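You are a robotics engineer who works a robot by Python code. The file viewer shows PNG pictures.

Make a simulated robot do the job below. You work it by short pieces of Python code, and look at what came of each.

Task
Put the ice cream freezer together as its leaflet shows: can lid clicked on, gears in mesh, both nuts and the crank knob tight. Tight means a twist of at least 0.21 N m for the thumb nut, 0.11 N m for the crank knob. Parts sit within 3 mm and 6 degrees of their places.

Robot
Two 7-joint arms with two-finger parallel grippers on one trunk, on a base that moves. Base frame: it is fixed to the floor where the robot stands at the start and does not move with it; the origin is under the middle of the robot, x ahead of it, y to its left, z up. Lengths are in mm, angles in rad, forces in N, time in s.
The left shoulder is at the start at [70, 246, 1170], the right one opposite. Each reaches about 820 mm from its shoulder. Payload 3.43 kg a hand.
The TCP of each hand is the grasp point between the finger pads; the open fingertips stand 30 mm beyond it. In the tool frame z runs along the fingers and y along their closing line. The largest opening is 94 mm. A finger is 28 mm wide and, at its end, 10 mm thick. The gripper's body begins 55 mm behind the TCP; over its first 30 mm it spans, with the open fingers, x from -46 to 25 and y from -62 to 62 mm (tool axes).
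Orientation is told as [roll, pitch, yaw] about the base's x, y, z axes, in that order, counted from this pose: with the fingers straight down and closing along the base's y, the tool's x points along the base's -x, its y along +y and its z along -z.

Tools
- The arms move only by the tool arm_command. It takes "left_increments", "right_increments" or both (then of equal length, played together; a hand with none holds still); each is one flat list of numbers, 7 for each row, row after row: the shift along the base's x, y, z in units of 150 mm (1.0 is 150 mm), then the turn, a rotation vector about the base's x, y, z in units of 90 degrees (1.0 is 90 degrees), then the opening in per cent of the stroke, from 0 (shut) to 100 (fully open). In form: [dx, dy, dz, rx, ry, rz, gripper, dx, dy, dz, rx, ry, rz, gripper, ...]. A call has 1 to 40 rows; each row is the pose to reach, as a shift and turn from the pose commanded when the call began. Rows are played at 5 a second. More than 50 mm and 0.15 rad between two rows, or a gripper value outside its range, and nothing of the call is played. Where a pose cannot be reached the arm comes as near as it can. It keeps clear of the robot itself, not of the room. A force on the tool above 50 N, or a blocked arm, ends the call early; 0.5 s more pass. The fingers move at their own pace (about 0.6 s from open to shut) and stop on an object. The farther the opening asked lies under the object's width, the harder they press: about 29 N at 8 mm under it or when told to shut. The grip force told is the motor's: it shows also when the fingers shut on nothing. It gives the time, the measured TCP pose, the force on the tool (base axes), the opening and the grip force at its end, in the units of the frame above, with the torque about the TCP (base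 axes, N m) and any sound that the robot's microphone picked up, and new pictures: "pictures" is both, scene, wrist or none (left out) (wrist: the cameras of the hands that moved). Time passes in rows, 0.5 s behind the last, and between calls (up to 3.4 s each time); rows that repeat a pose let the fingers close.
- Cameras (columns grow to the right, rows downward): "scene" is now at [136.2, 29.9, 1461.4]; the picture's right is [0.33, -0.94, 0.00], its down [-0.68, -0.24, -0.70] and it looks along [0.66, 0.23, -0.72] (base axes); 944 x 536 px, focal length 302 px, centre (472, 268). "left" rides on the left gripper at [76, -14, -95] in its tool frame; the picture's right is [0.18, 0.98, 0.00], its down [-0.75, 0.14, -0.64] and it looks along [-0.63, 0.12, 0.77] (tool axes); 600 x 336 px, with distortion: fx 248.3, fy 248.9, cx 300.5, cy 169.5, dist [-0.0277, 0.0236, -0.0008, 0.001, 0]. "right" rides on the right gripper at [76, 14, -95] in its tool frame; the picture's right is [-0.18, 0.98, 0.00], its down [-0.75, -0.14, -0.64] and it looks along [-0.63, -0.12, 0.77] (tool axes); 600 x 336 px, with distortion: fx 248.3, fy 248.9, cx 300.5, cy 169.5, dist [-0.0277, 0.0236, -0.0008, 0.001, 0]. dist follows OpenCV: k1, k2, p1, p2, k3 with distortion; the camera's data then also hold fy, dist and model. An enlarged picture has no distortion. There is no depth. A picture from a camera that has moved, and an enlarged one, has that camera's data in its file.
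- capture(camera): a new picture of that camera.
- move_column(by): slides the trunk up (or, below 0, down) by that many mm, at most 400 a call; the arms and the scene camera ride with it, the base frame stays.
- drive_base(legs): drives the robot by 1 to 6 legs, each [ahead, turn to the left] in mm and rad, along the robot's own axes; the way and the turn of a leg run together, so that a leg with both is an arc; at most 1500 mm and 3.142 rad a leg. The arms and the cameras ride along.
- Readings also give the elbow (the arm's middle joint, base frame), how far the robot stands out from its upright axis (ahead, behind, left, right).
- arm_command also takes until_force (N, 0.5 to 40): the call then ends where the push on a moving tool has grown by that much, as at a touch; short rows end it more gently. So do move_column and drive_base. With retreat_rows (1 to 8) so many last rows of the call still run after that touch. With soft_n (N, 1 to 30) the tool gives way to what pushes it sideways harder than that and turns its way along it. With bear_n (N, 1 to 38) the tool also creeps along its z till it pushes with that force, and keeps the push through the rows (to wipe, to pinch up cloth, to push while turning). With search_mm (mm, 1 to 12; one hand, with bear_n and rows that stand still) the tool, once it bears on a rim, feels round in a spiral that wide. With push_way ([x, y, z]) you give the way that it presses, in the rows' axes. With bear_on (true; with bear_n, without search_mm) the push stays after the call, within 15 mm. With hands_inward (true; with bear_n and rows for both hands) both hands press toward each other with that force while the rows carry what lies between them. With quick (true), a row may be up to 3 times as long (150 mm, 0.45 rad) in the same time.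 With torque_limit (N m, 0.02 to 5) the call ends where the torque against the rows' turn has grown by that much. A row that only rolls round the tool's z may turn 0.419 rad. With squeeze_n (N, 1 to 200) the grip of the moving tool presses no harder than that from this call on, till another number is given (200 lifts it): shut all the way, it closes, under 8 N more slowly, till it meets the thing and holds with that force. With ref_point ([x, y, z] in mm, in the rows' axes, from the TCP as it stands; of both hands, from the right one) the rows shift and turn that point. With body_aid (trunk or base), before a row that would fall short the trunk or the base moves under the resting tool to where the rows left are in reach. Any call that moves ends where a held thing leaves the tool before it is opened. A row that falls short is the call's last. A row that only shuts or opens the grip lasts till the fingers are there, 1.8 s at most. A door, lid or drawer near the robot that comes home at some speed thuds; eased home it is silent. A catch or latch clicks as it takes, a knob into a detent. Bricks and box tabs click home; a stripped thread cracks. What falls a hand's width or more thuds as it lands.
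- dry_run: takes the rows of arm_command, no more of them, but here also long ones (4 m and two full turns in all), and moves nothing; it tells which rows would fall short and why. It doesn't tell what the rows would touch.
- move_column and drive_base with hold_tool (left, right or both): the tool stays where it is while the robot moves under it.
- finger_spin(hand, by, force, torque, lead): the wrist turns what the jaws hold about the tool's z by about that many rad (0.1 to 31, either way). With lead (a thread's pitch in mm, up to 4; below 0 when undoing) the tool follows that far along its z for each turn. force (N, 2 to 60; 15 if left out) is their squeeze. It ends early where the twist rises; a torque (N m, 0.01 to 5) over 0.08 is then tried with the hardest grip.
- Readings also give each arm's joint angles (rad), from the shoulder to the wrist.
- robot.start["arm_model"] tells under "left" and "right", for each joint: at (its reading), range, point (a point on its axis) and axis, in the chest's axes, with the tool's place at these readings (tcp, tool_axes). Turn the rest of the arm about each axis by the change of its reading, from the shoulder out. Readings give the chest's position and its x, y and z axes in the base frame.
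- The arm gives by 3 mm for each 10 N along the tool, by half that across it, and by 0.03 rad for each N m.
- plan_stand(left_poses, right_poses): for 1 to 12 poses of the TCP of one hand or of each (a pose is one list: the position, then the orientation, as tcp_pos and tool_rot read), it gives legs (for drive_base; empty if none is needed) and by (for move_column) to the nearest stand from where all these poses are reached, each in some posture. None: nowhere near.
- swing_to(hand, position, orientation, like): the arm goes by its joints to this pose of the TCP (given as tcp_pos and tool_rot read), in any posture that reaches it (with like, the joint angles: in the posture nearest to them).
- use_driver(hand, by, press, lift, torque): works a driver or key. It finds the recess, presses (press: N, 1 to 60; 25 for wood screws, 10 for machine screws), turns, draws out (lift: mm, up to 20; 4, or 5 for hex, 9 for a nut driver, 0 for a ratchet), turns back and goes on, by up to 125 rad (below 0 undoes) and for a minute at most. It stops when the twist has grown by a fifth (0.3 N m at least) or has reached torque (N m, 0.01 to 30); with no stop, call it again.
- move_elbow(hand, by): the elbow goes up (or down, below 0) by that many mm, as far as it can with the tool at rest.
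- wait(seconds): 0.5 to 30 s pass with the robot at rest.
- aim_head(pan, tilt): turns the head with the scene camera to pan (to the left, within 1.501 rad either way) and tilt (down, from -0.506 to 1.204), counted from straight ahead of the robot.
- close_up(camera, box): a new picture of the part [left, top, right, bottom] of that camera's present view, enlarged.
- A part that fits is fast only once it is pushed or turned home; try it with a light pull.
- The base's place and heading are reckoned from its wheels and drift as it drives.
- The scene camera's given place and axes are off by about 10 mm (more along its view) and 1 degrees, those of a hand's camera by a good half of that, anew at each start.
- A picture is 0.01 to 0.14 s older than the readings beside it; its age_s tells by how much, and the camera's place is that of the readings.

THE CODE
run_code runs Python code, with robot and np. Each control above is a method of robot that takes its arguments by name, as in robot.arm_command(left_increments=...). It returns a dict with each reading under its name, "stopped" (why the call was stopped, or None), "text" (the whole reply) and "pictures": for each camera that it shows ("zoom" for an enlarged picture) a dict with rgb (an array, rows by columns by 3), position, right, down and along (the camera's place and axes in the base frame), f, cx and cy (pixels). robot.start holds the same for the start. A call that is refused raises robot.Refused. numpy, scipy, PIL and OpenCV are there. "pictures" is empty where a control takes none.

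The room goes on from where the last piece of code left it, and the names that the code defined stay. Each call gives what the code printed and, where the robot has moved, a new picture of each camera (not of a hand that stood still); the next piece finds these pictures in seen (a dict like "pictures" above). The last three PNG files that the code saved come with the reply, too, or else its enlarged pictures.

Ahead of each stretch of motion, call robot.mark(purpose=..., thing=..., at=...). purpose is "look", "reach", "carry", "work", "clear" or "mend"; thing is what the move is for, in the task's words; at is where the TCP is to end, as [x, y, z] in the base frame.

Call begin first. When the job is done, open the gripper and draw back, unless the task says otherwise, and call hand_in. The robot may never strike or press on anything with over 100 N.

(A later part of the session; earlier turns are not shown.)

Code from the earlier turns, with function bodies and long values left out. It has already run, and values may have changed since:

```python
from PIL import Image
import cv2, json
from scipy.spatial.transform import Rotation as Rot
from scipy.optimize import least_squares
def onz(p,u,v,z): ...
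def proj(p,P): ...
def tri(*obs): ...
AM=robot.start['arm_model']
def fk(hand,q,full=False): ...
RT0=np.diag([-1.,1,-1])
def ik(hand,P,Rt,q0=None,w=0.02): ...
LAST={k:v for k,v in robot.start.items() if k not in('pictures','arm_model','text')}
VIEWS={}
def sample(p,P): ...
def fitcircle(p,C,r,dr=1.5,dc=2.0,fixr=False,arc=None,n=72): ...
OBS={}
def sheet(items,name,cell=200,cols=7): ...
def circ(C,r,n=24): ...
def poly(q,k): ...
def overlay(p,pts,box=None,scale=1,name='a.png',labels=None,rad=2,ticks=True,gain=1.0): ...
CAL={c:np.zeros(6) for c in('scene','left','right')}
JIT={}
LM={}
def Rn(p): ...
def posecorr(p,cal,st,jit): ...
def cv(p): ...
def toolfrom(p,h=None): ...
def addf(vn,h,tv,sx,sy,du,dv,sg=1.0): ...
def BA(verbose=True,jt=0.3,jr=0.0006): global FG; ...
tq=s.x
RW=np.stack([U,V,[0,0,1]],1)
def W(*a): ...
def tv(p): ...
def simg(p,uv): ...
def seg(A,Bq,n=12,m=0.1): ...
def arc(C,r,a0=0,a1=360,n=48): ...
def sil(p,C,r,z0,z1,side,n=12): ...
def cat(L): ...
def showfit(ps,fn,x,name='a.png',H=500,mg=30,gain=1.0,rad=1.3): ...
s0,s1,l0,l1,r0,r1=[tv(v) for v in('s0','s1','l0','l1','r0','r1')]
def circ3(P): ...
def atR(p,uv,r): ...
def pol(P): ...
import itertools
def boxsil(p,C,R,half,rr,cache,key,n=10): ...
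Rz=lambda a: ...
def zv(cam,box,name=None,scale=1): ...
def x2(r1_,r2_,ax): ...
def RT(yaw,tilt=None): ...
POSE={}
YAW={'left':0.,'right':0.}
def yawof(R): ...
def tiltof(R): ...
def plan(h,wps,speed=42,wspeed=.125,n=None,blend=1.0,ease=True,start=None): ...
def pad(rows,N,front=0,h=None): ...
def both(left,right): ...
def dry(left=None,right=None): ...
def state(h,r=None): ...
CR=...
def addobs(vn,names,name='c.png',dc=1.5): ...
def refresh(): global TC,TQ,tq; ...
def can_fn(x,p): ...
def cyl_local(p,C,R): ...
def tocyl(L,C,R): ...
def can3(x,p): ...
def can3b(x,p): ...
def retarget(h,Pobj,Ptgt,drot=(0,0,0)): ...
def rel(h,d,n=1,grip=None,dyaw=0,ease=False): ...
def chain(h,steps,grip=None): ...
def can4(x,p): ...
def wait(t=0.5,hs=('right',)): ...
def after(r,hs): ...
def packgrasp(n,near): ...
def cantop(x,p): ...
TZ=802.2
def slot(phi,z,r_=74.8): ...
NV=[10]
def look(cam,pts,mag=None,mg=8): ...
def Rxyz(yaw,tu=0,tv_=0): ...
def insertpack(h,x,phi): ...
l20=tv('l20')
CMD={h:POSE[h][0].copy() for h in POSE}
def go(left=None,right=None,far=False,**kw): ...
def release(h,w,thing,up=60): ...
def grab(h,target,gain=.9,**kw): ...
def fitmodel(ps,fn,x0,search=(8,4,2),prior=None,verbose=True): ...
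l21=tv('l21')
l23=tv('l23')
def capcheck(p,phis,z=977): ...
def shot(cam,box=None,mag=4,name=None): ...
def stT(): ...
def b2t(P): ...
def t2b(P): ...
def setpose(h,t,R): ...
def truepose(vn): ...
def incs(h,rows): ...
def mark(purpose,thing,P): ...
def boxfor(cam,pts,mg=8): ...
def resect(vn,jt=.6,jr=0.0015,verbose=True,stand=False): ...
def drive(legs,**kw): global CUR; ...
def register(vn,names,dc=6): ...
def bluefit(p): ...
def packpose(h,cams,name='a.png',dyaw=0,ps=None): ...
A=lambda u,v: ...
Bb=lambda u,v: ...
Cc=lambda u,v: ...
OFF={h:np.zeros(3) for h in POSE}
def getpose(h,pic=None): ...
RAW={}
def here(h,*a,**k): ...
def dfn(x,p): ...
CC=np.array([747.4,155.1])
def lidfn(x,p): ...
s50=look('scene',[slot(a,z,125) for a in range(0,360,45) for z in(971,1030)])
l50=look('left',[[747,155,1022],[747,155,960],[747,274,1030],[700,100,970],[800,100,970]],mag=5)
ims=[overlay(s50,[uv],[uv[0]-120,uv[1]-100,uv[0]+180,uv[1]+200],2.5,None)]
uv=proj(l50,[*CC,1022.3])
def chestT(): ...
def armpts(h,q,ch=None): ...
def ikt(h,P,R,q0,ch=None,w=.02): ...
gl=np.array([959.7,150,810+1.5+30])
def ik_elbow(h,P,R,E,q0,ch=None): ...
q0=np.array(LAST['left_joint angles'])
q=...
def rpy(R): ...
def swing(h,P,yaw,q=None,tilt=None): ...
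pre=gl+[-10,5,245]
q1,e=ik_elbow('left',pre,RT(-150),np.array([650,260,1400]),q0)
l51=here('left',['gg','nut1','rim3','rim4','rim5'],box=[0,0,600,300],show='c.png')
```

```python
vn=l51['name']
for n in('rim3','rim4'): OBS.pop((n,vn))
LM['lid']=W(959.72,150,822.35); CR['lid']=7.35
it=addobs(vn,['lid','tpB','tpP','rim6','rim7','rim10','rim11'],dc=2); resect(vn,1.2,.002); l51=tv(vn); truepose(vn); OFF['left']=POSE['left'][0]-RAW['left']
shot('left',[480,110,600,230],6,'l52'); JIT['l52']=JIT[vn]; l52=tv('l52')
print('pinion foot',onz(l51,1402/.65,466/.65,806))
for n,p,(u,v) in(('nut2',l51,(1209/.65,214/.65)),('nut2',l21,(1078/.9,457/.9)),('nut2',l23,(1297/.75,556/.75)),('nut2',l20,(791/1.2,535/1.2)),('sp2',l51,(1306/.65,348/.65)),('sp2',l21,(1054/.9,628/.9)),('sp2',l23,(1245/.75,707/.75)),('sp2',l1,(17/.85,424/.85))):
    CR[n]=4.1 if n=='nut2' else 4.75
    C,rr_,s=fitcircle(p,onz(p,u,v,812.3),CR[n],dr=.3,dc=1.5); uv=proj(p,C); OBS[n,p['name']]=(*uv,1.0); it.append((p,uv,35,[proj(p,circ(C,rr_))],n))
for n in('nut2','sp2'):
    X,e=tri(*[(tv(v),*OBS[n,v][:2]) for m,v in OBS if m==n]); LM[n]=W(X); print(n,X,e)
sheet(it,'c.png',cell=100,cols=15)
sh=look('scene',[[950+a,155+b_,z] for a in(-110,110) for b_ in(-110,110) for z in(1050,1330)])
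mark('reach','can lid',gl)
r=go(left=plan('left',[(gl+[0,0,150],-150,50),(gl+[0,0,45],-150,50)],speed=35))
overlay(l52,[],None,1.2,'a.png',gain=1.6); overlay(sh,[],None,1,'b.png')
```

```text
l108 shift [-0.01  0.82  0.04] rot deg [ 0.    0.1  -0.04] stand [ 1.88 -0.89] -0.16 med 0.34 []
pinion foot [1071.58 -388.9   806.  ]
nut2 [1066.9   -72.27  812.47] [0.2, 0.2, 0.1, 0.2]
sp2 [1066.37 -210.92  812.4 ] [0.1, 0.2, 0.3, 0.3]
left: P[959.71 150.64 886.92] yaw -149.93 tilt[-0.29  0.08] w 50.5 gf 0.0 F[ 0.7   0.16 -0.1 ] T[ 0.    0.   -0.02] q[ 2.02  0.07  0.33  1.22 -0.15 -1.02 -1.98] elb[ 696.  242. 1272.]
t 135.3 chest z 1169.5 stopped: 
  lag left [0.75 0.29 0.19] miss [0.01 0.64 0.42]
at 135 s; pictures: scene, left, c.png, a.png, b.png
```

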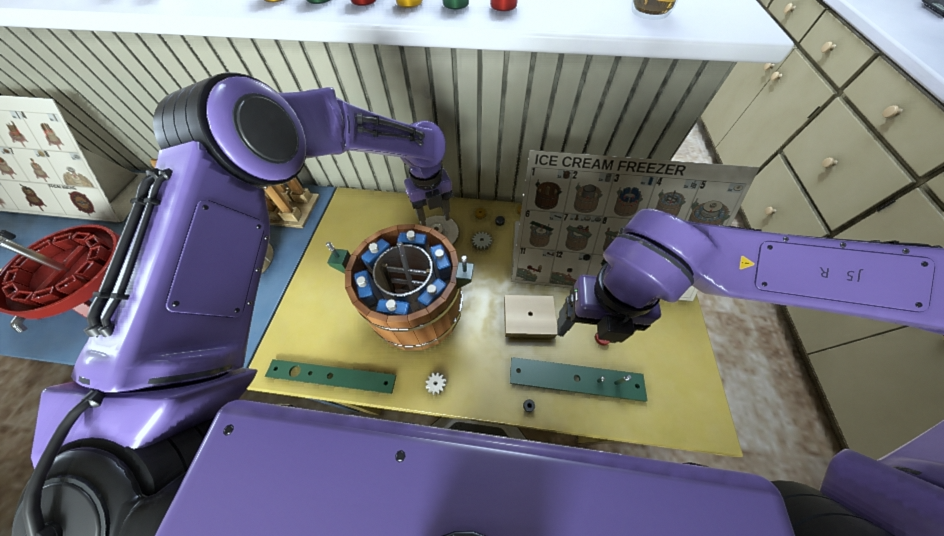

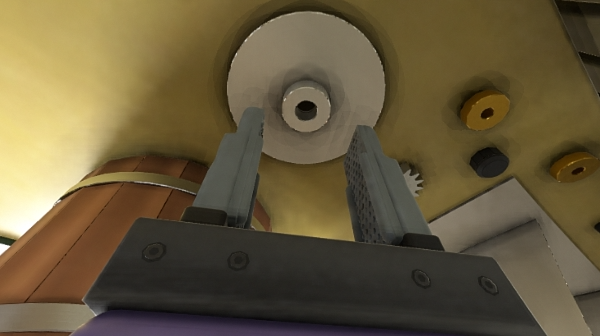

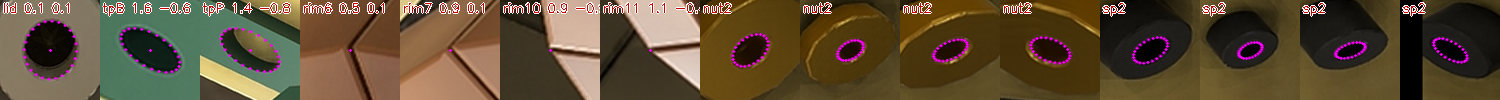

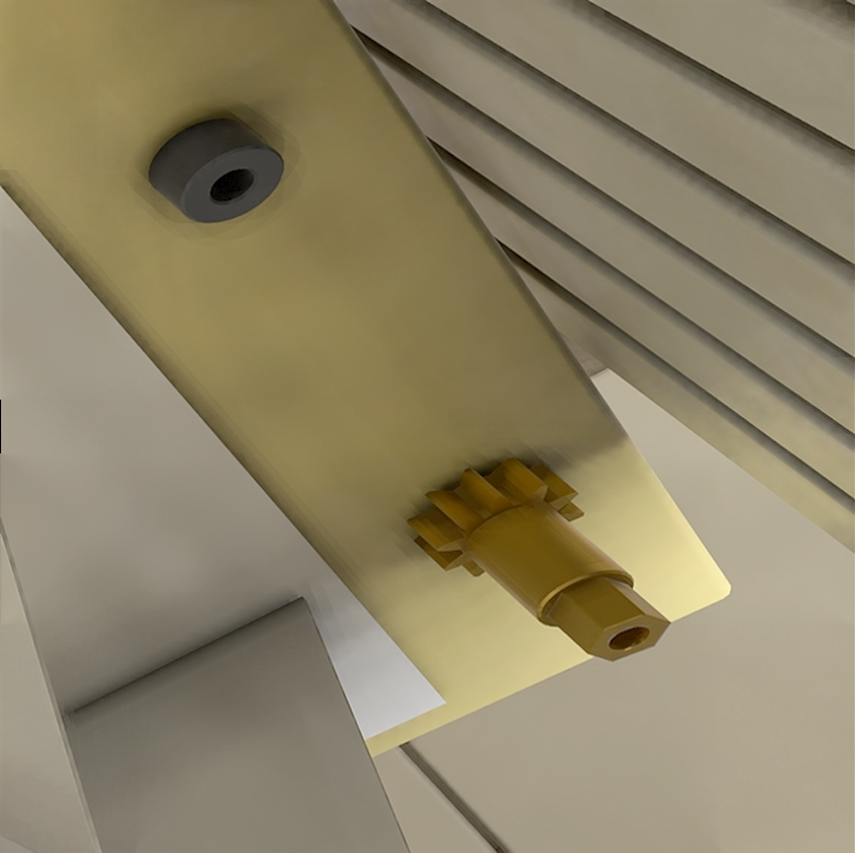

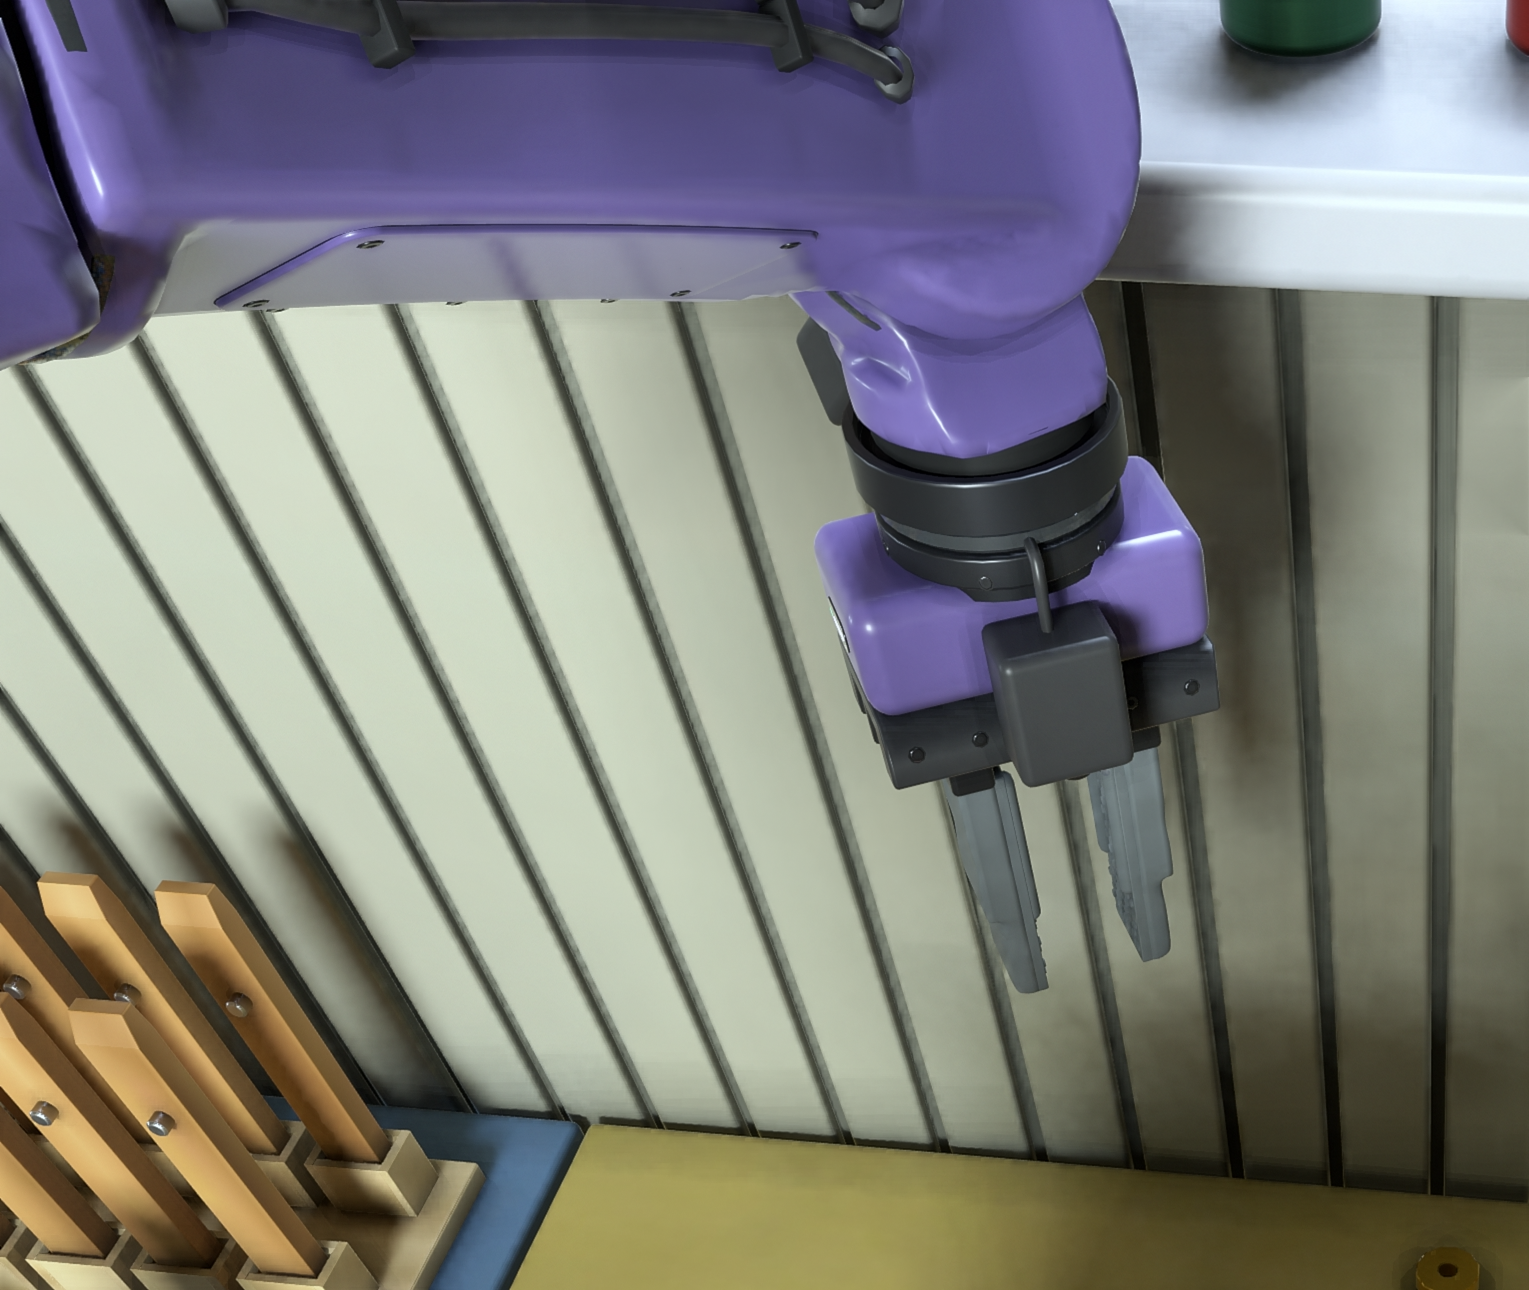

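```python
l53=here('left',['lid','nut1','nut2'],box=[220,0,600,220],show='c.png')
e=gl-POSE['left'][0]
mark('reach','can lid',gl)
r=go(left=chain('left',[([e[0],e[1],-18],1),([0,0,-16],1),([0,0,e[2]+34],2)]))
l54=here('left',['lid','nut1'],box=[220,60,600,280]); overlay(l53,[],None,1,'a.png',gain=1.3)
```

```text
l110 shift [0.03 1.08 1.59] rot deg [ 0.02 -0.   -0.01] stand [ 1.88 -0.89] -0.16 med 0.39 []
left true TCP [960.23 150.68 887.92] yaw -149.96 [-0.3   0.07]
left: P[959.92 148.26 842.18] yaw -149.94 tilt[-0.26  0.07] w 50.5 gf 0.1 F[-0.1  -0.82  1.2 ] T[-0.01  0.    0.01] q[ 1.91  0.04  0.32  1.16 -0.18 -0.95 -2.  ] elb[ 705.  238. 1240.]
t 136.6 chest z 1169.5 stopped: 
  lag left [ 0.97 -1.45  0.86] miss [ 0.22 -1.74  0.68]
l111 shift [-0.61  2.24  0.51] rot deg [0.04 0.02 0.04] stand [ 1.88 -0.89] -0.16 med 0.31 []
left true TCP [959.58 149.24 841.43] yaw -149.95 [-0.25  0.09]
at 137 s; pictures: scene, left, c.png, a.png
```

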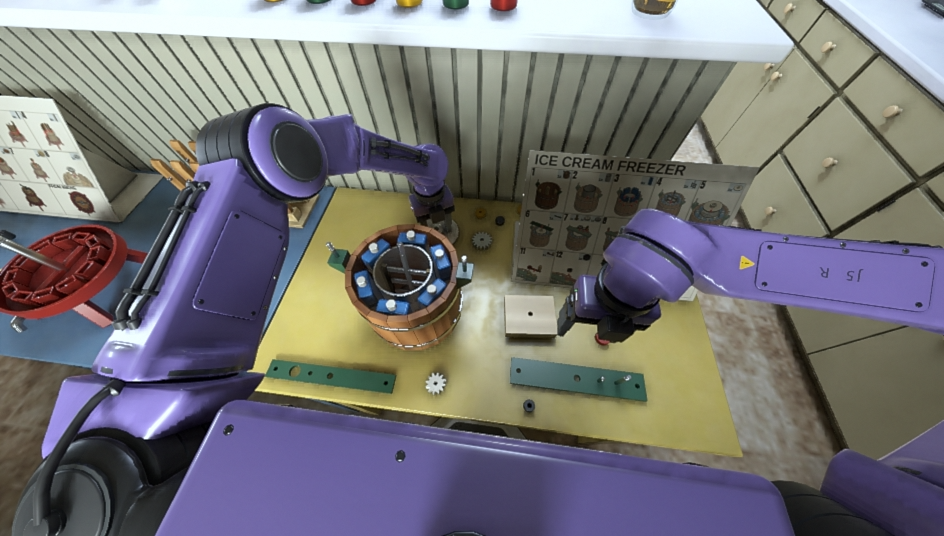

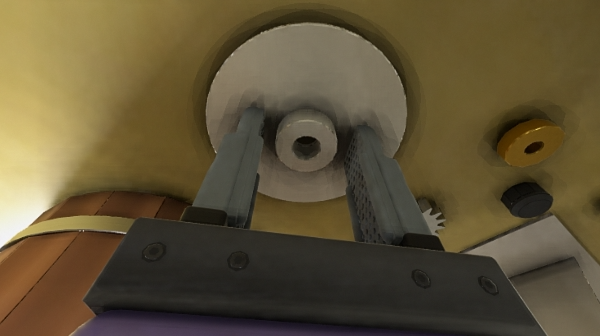

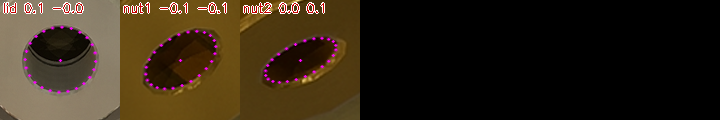

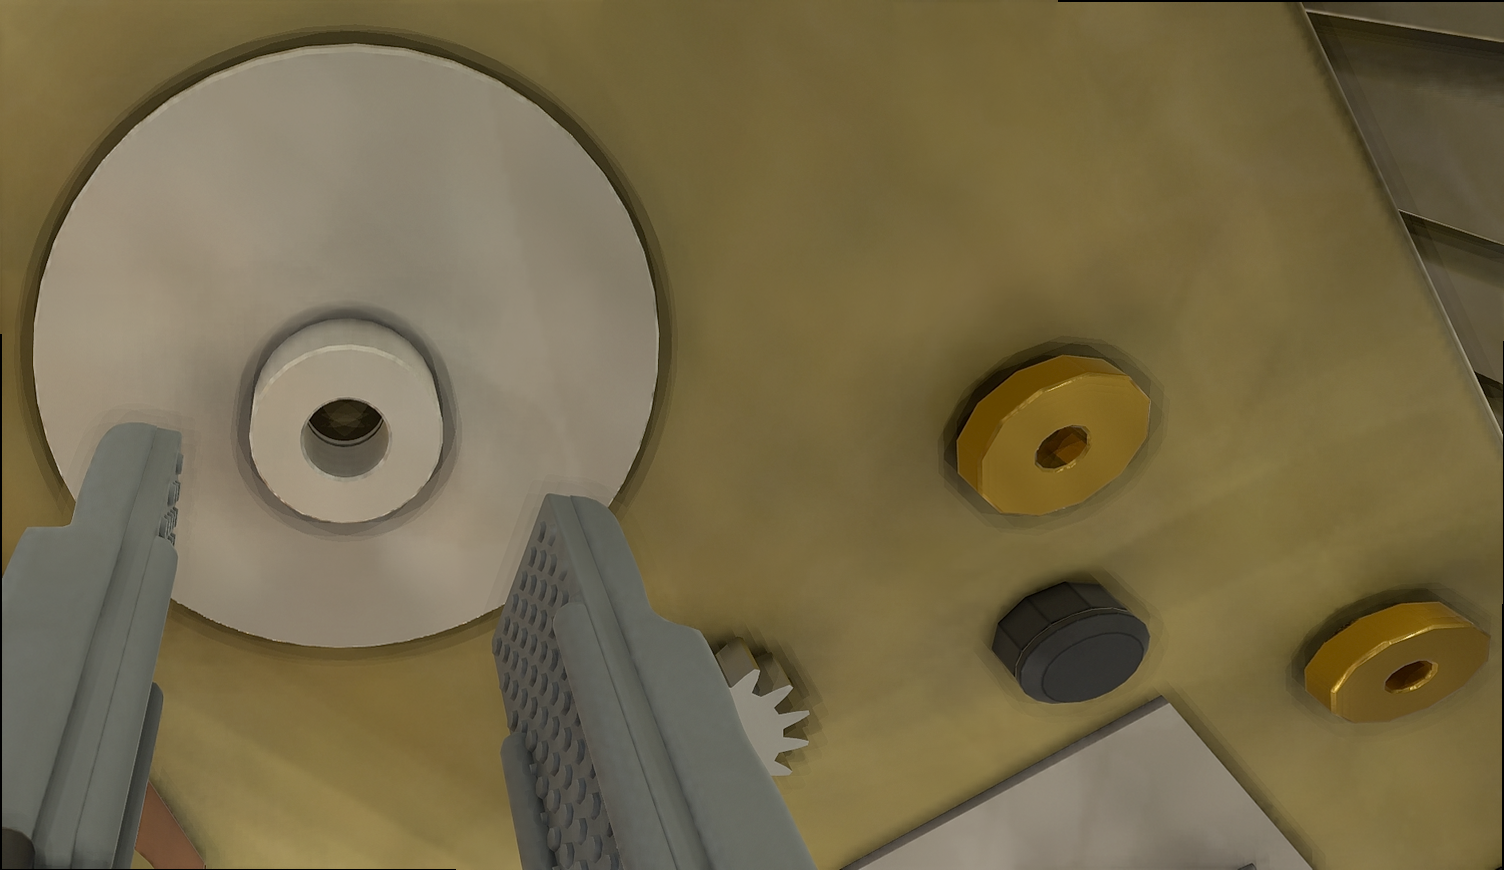

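```python
uv=proj(s50,[*CC,1022.3])+np.array([48,-142])/2.5; DTOP=onz(s50,*uv,1021.5); print(DTOP,np.linalg.norm(DTOP-[*CC,825]))
r=grab('left',POSE['left'][0])
P,R=POSE['left']; LH=R.T@(np.array([959.72,150,822.35])-P); print('hub top in hand',LH)
hv=np.r_[DTOP[:2],1021.5+10+(P[2]-TZ)]
rows=plan('left',[(P+[0,0,150],-150),([920,152,hv[2]+18],-150),(hv+[0,0,18],-150),(hv,-150)],speed=36,blend=.7)
d=dry(left=rows)
if 'every row' in d['text'] and 29<r['left_gripper_width']<36:
    mark('carry','can lid',hv); r=go(left=rows)
    l55=here('left',['rim4','rim5','rim6','rim7','rim10','rim2','rim1','tpP','tpB','gg'],box=[60,0,600,260],show='c.png')
    s55=look('scene',[slot(a,z,125) for a in range(0,360,45) for z in(971,1060)])
    overlay(l55,[],None,.7,'a.png'); overlay(s55,[],None,1,'b.png')
```

```text
[ 767.98  155.09 1021.5 ] 197.57481056902716
left: P[958.85 150.26 841.66] yaw -149.94 tilt[-0.17 -0.09] w 32.2 gf 28.9 F[-0.72  0.07  2.7 ] T[-0.1  -0.06  0.02] q[ 1.91  0.04  0.32  1.16 -0.18 -0.95 -2.  ] elb[ 705.  236. 1241.]
t 137.6 chest z 1169.5 stopped:  left_mean force: [-0.23, -0.2, 1.58] right_mean force: [-0.08, 0.07, -0.19]
  lag left [ 0.24 -0.43  1.1 ] miss [-0.73  1.02  0.24]
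hub top in hand [ 0.62  0.6  19.32]
{'left': 14} every row is in reach
left: P[ 768.78  155.34 1069.17] yaw -149.86 tilt[-0.2  -0.03] w 32.2 gf 28.3 F[ 0.41 -0.05 -0.1 ] T[ 0.   -0.02  0.01] q[ 2.91  0.25  0.35  2.12 -0.1  -1.08 -1.79] elb[ 515.  294. 1438.]
t 141.0 chest z 1169.7 stopped: 
  lag left [ 1.04 -0.18 -0.7 ] miss [ 0.8   0.25 -1.8 ]
l112 shift [1.88 5.18 0.95] rot deg [-0.98  0.71 -0.02] stand [ 1.88 -0.89] -0.16 med 5.72 [('rim4', np.float64(7.4)), ('rim5', np.float64(8.4)), ('rim6', np.float64(7.7)), ('rim7', np.float64(6.1)), ('rim10', np.float64(5.1)), ('tpP', np.float64(5.3)), ('tpB', np.float64(7.4))]
left true TCP [ 769.97  156.99 1071.24] yaw -149.86 [-1.15  0.64]
at 141 s; pictures: scene, left, c.png, a.png, b.png
```

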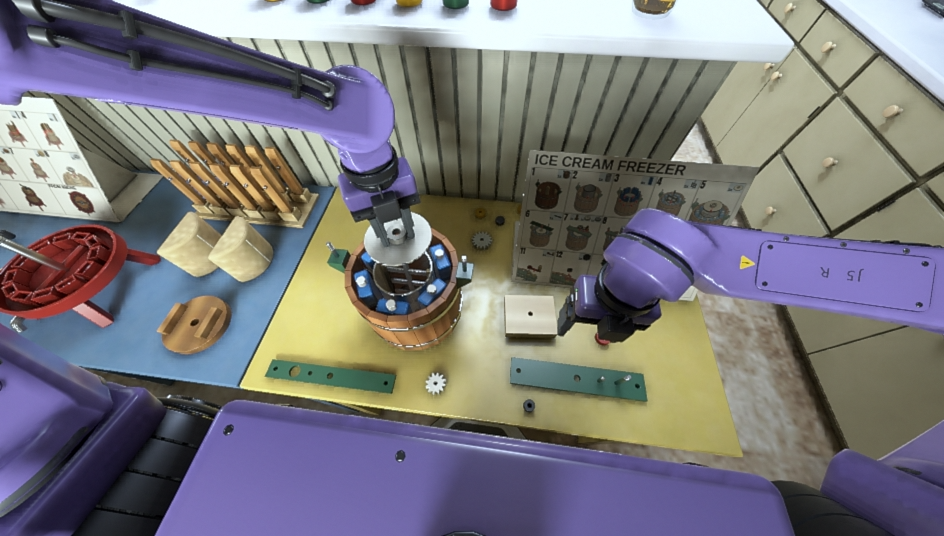

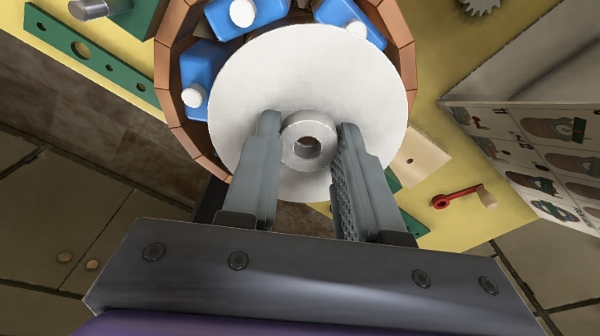

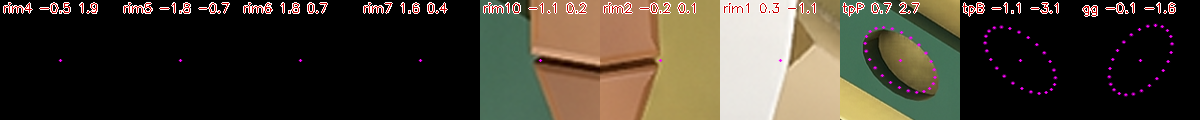

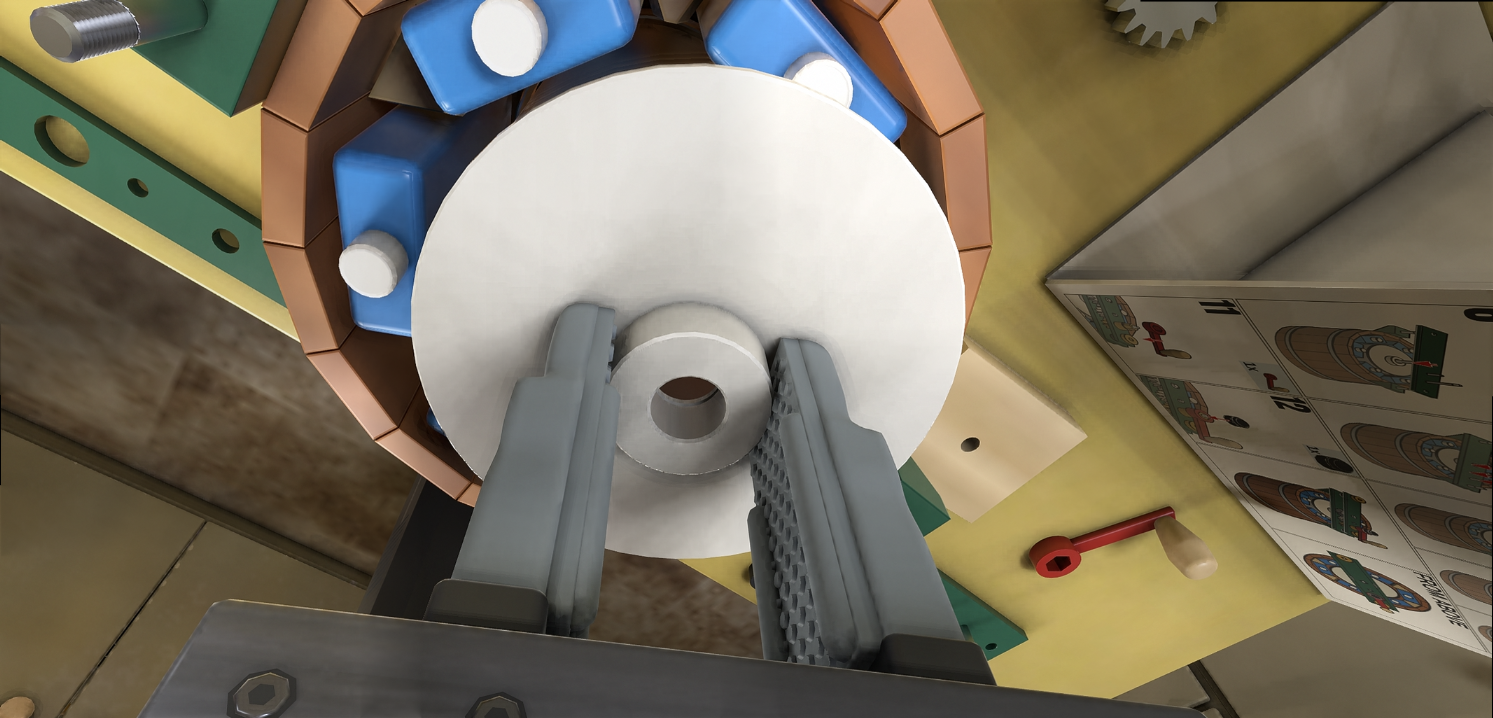

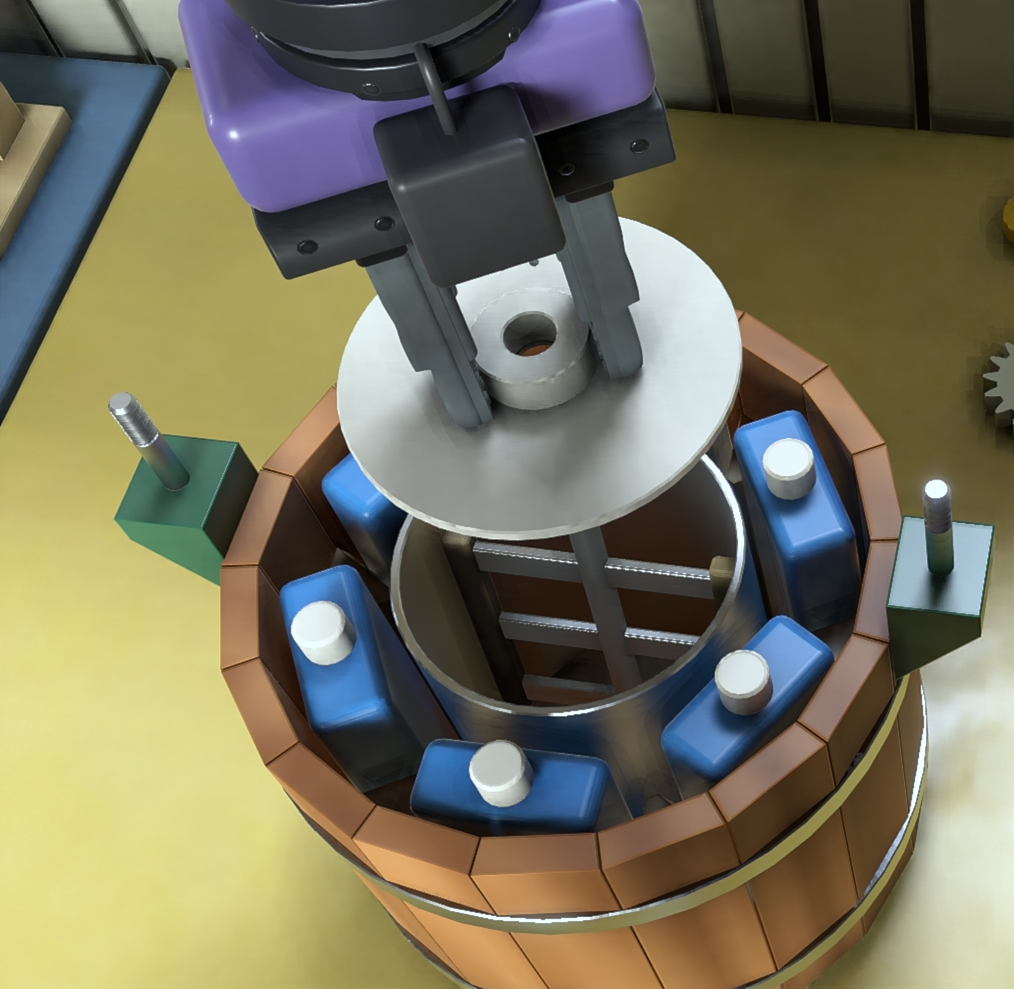

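```python
def snaprim2(p,k,uv,zr,dc):
    q=tq; C=onz(p,*uv,zr); v0=np.r_[poly(q,k),0]; px=np.linalg.norm(C-p['position'])/p['f']; e=max(.25,px*1.2)
    Es=[];Ns=[]
    for j in (k-1,k+1):
        d=np.r_[poly(q,j),0]-v0; d/=np.linalg.norm(d)
        for t in np.linspace(2,14,12): Es.append(d*t); Ns.append([-d[1],d[0],0])
    Es=np.array(Es);Ns=np.array(Ns); d=np.r_[q[:2],0]-v0; d/=np.linalg.norm(d); Ss=np.outer(np.linspace(1.5,9.5,12),d); n=np.array([-d[1],d[0],0]); step=.2
    for it in range(2):
        g=np.arange(-dc,dc+1e-6,step); cs=C+np.array([[x,y,0] for x in g for y in g])
        P=cs[:,None]+Es; a=np.sqrt(np.linalg.norm(np.sqrt(sample(p,P+Ns*e)+4)-np.sqrt(sample(p,P-Ns*e)+4),axis=-1)).mean(1)
        P=cs[:,None]+Ss; f=lambda X:np.sqrt(sample(p,X).mean(-1)+4); c=f(P); l=f(P+n*(e+.6))-c; r_=f(P-n*(e+.6))-c; b=np.maximum(np.median(np.minimum(l,r_),1),np.median(np.minimum(-l,-r_),1))
        i=(a+.5*b).argmax(); C=cs[i]; dc=step; step/=4
    col=sample(p,C+Ss[6]+np.array([n*4,-n*4])); wood=bool(((col[:,0]>col[:,2]*1.08)&(col[:,0]>col[:,1]*1.08)).all())
    return proj(p,C),a[i],b[i],wood
GONE={'lid','p1','p2','p3','p4','p5','p6'}
def handmask(p,uv):
    """True where a hand picture's point is hidden by that hand's own fingers or body"""
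    h=p['cam']; t,R=toolfrom(VIEWS[p['name']]); w=p['rd'][h+'_gripper_width']/2; q=dict(VIEWS[p['name']]); Rc,tc=posecorr(q,CAL[h],None,np.zeros(6)); q.update(position=tc,right=Rc[:,0],down=Rc[:,1],along=Rc[:,2])
    boxes=[([-15,15],[s*(w-2),s*(w+11)],[0,31]) for s in(-1,1)]+[([-15,15],[s*(w-3),s*(w+18)],[-56,9]) for s in(-1,1)]+[([-25,26],[-51,51],[-75,-54])]
    for b in boxes:
        pts=proj(q,np.array(list(itertools.product(*b)),float)@R.T+t).astype(np.float32)
        if cv2.pointPolygonTest(cv2.convexHull(pts),(float(uv[0]),float(uv[1])),True)>-12: return True
    return False
def addobs(vn,names=None,dc=1.5,skip=()):
    p=cv(vn); items=[]; H_,W_=p['rgb'].shape[:2]
    for k in [k for k in OBS if k[1]==vn and (names is None or k[0] in names)]: del OBS[k]
    for n in names or [n for n in LM if n not in GONE and n not in skip and not n.startswith('leaf') and n not in('rim0','rim17','rim8','rim9')]:
        P=LM[n]; uv0=proj(p,P); dist=np.linalg.norm(P-p['position']); m=(CR.get(n,9)+1)*p['f']/dist
        if (P-p['position'])@p['along']<20 or not(m<uv0[0]<W_-m and m<uv0[1]<H_-m): continue
        if p['cam']!='scene' and handmask(p,uv0): continue
        if n.startswith('rim'):
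            uv,a,b,wood=snaprim2(p,int(n[3:]),uv0,P[2],dc); pl=[uv]; h=25; sg=max(1.2,.25*p['f']/dist); lab='%.1f %.1f'%(a,b)
            if not wood or a<.6 or b<.35: continue
        else:
            C,rr,s=fitcircle(p,P,CR[n],dr=.25,dc=dc); uv=proj(p,C); pc=proj(p,circ(C,rr)); pl=[pc,uv]; h=np.abs(pc-uv).max()*1.7; sg=max(1,.15*p['f']/dist); lab='%.1f'%s
            if s<.9: continue
        OBS[n,vn]=(*uv,sg); items.append((p,uv,h,pl,f'{n} {lab}'))
    return items
def prune(vn,th=3.):
    p=cv(vn); bad=[k for k in OBS if k[1]==vn and k[0] in LM and np.linalg.norm(proj(p,LM[k[0]])-OBS[k][:2])/OBS[k][2]>th]
    for k in bad: del OBS[k]
    return [k[0] for k in bad]
def fix(vn,names=None,dc=2.5,show=None,skip=(),jt=1.2,jr=.002):
    JIT.pop(vn,None); addobs(vn,names,dc,skip); resect(vn,jt,jr,verbose=False); it=addobs(vn,names,1.0,skip); resect(vn,jt,jr,verbose=False); bad=prune(vn); resect(vn,jt,jr)
    print('  used',[k[0] for k in OBS if k[1]==vn],'dropped',bad)
    if show and it: sheet(it,show,cell=110,cols=min(14,len(it)))
    return globals()[vn]
def adopt(vn):
    h=VIEWS[vn]['cam']; P0=POSE[h][0].copy(); truepose(vn); CMD[h]=CMD[h]+POSE[h][0]-P0; OFF[h]=POSE[h][0]-RAW[h]; print(h,'true TCP',POSE[h][0],'yaw %.2f'%YAW[h],tiltof(POSE[h][1])[:2])
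def here(h,names=None,box=None,dc=2.5,mag=4,show=None,skip=()):
    NV[0]+=1; vn=h[0]+str(NV[0]); shot(h,box or [0,0,600,250],mag,vn); p=fix(vn,names,dc,show,skip); adopt(vn); return p
l55=fix(l55['name'],show='c.png'); adopt(l55['name']); s55=fix(s55['name'],jt=.3,jr=.0006)
def lid3(x,p):
    C=x[:3]; R=Rxyz(0,x[3],x[4]); q=cyl_local(p,C,R); d=np.degrees(np.arctan2(-q['position'][1],-q['position'][0]))
    L=[arc([0,0,0],7.35,0,360,30),arc([0,0,-12.65],56.8,d-110,d-45,16),arc([0,0,-12.65],56.8,d+45,d+110,16),arc([0,0,-16.4],56.8,d+115,d+245,30)]
    return tocyl(L,C,R)
P,R=POSE['left']; x0=np.r_[P+R@LH,0,0]; print(x0)
x=fitmodel([s55,l55],lid3,x0,search=(10,5,3)); showfit([s55,l55],lid3,x,'a.png',500); LX=x
```

```text
l112 shift [-0.13  0.71  0.65] rot deg [-0.03 -0.02 -0.09] stand [ 1.88 -0.89] -0.16 med 0.67 []
  used ['tpC', 'tpI', 'tpP', 'crank', 'rim2', 'rim10', 'rim11', 'rim12'] dropped ['rim3']
left true TCP [ 769.11  154.15 1069.33] yaw -149.92 [-0.2 -0.1]
s113 shift [ 0.09  0.01 -0.01] rot deg [-0.   -0.01 -0.  ] stand [ 1.88 -0.89] -0.16 med 0.35 []
  used ['rim1', 'rim2', 'rim10', 'rim11', 'rim12', 'rim13', 'rim14', 'rim15', 'rim16'] dropped []
[ 769.98  153.88 1050.02    0.      0.  ]
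[ 769.98  154.51 1050.85   -0.52    0.18] med res 0.45 n 170
at 141 s; pictures: c.png, a.png
```

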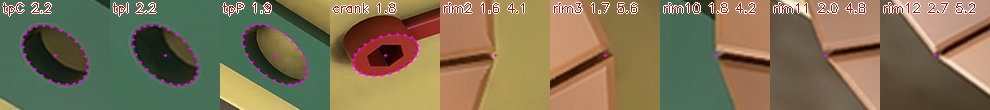

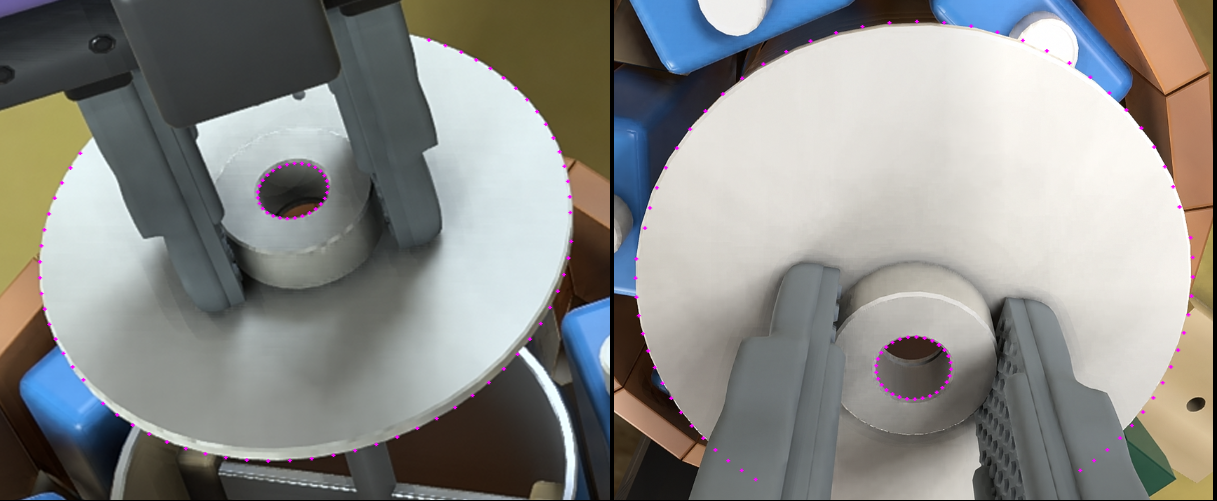

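```python
dr=(.45,-.15,0); LH=POSE['left'][1].T@(x[:3]-POSE['left'][0])
w=[retarget('left',x[:3],p_,dr) for p_ in([768,155.1,1046],[767.5,155.1,1036],[765,155.1,1022],[*CC,1003],[*CC,991])]
mark('carry','can lid',w[-1][0]-[0,0,8])
r=go(left=plan('left',w,speed=8,blend=.4))
l56=here('left',box=[20,0,600,260],show='c.png'); s56=look('scene',[slot(a,z,110) for a in range(0,360,45) for z in(971,1010)]); s56=fix(s56['name'],jt=.3,jr=.0006)
P,R=POSE['left']; x0=np.r_[P+R@LH,0,0]; print(x0)
x=fitmodel([s56,l56],lid3,x0,search=(8,5,3)); showfit([s56,l56],lid3,x,'a.png',600); LX=x
```

```text
left: P[ 746.05  154.45 1011.09] yaw -149.93 tilt[ 0.22 -0.1 ] w 32.2 gf 28.9 F[ 0.07  0.72 -0.3 ] T[ 0.   -0.02  0.  ] q[ 2.84  0.19  0.32  2.24 -0.21 -0.83 -1.81] elb[ 537.  273. 1434.]
t 143.8 chest z 1170.4 stopped: 
  lag left [ 0.6  -0.32  0.92] miss [-0.44 -0.15  1.62]
l114 shift [-0.53  0.67  0.05] rot deg [0.05 0.02 0.01] stand [ 1.88 -0.89] -0.16 med 1.15 []
  used ['tpC', 'tpI', 'tpP', 'crank', 'rim1', 'rim2', 'rim10', 'rim11', 'rim12'] dropped ['rim3']
left true TCP [ 745.59  154.31 1010.42] yaw -149.93 [ 0.28 -0.09]
s115 shift [ 0.    0.01 -0.03] rot deg [-0.  0. -0.] stand [ 1.88 -0.89] -0.16 med 0.33 []
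  used ['rim1', 'rim2', 'rim3', 'rim10', 'rim11', 'rim12', 'rim13', 'rim14', 'rim15', 'rim16'] dropped []
[746.45 154.83 991.94   0.     0.  ]
[746.32 154.74 991.52   0.39   0.15] med res 0.53 n 170
at 144 s; pictures: scene, left, c.png, a.png
```

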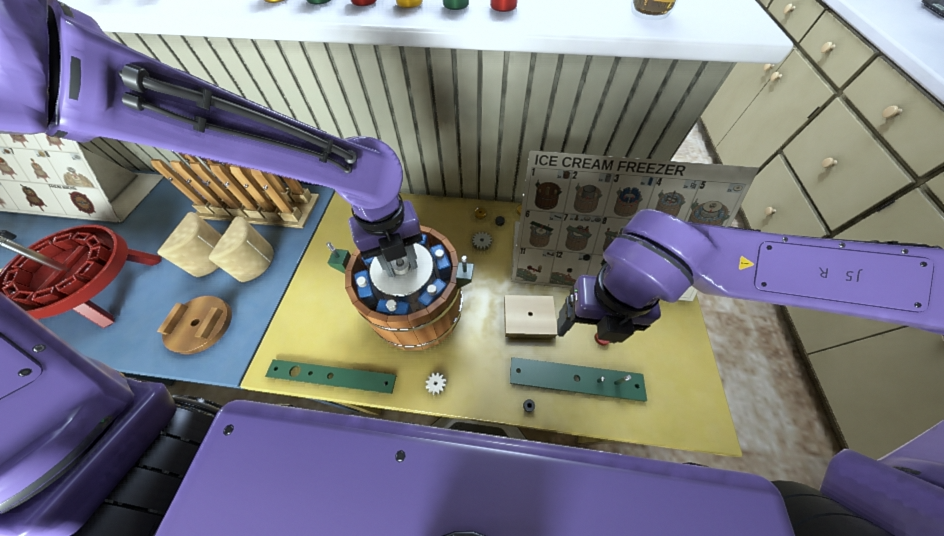

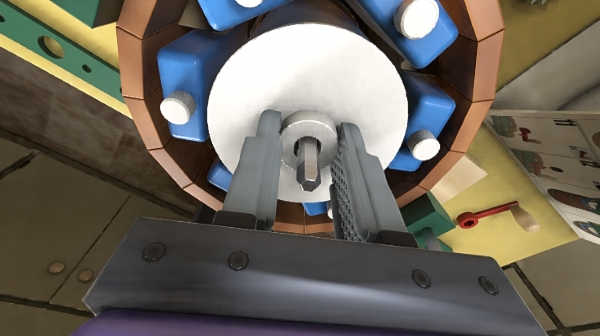

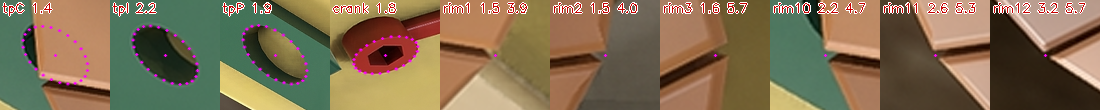

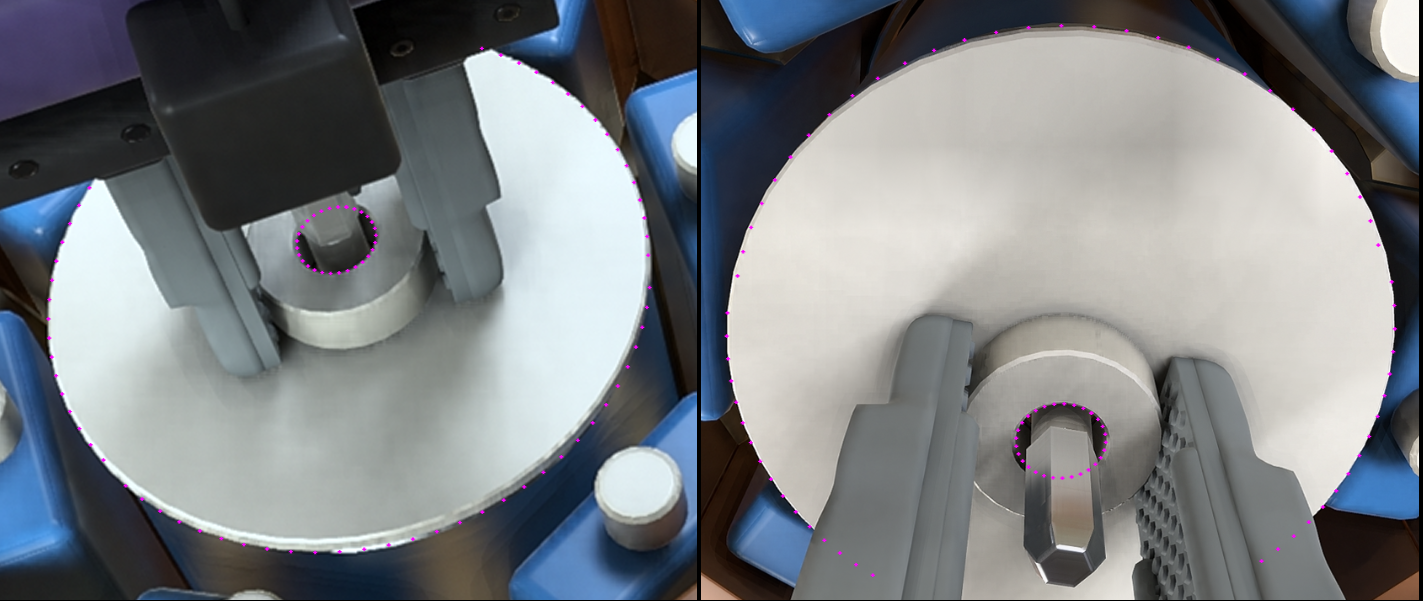

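```python
s50=fix(s50['name'],jt=.3,jr=.0006)
print([fitcircle(s50,[*CC,z],54.75,dr=.3,dc=1.5)[:2] for z in(966.5,967.5)])
e=CC-x[:2]; rows=chain('left',[([e[0],e[1],-2],1),([0,0,-10],4)]); rows[:,4:6]+=[-.25,-.05]
mark('work','can lid',POSE['left'][0]+[e[0],e[1],-8])
r=go(left=rows,until_force=6); P,R=POSE['left']; print('hub top',P+R@LH)
```

```text
s106 shift [-0.03  0.01  0.04] rot deg [ 0. -0. -0.] stand [ 1.88 -0.89] -0.16 med 0.32 []
  used ['rim1', 'rim2', 'rim3', 'rim4', 'rim5', 'rim6', 'rim7', 'rim10', 'rim11', 'rim12', 'rim13', 'rim14', 'rim15', 'rim16'] dropped []
[(array([748.99, 156.1 , 966.5 ]), np.float64(54.90378910880025)), (array([748.42, 155.72, 967.5 ]), np.float64(54.78984965679853))]
left: P[ 747.49  154.19 1004.33] yaw -149.94 tilt[ 0.21 -0.1 ] w 32.2 gf 29.4 F[0.53 0.54 1.2 ] T[-0.06 -0.02  0.05] q[ 2.83  0.19  0.32  2.24 -0.22 -0.82 -1.82] elb[ 539.  274. 1438.]
t 145.3 chest z 1170.3 stopped: stopped in row 5 (left hand): the force on the tool changed by as much as was asked; the commanded pose now li
hub top [748.36 154.69 985.85]
at 145 s; pictures: scene, left
```

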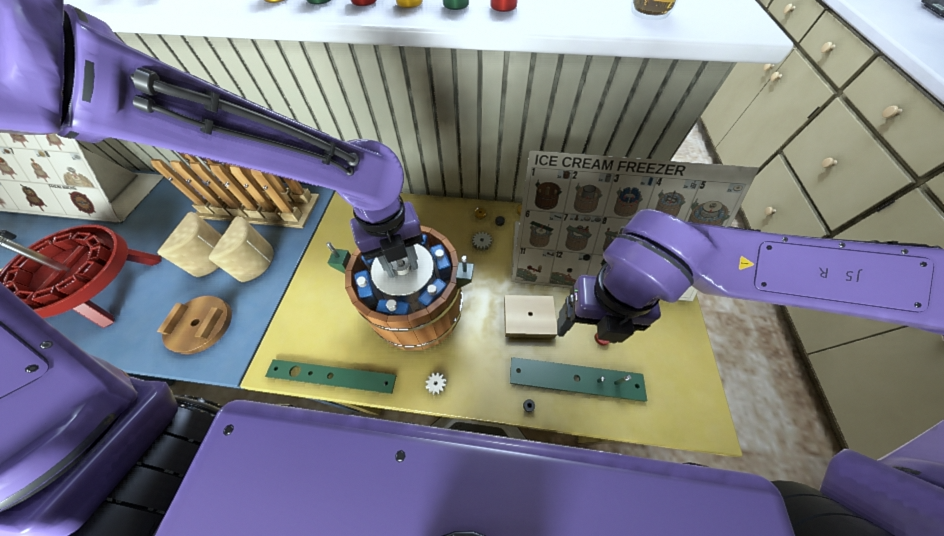

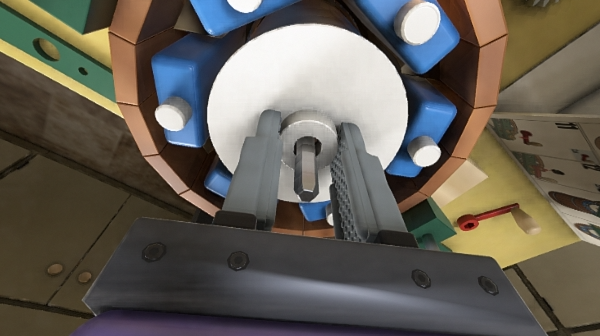

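```python
r=go(left=chain('left',[([0,.4,-2],1),([0,0,-13],6)]),until_force=30); P,R=POSE['left']; print('hub top',P+R@LH); print(r['text'][-400:])
```

```text
left: P[ 746.83  154.24 1004.42] yaw -149.89 tilt[ 0.19 -0.24] w 32.2 gf 29.9 F[-1.88  0.41  1.7 ] T[-0.05 -0.05  0.01] q[ 2.82  0.19  0.32  2.24 -0.23 -0.81 -1.81] elb[ 540.  279. 1430.]
t 147.4 chest z 1169.5 stopped: stopped in row 7 (left hand): the force on the tool changed by as much as was asked; the commanded pose now li heard: snap
hub top [747.74 154.73 985.94]
ing: [340.2, 113.1, 0.383]
stands out: [475.0, 272.0, 355.0, 548.0]
chest position: [340.1, 112.4, 1169.5]
chest axes: [[0.9278, 0.3732, 0.0008], [-0.3732, 0.9278, 0.0001], [-0.0007, -0.0004, 1.0]]
head pan, tilt: [0.12, 1.028]
heard: snap
stopped in row 7 (left hand): the force on the tool changed by as much as was asked; the commanded pose now lies on the row's line, as far along as the tool got
at 147 s; pictures: scene
```

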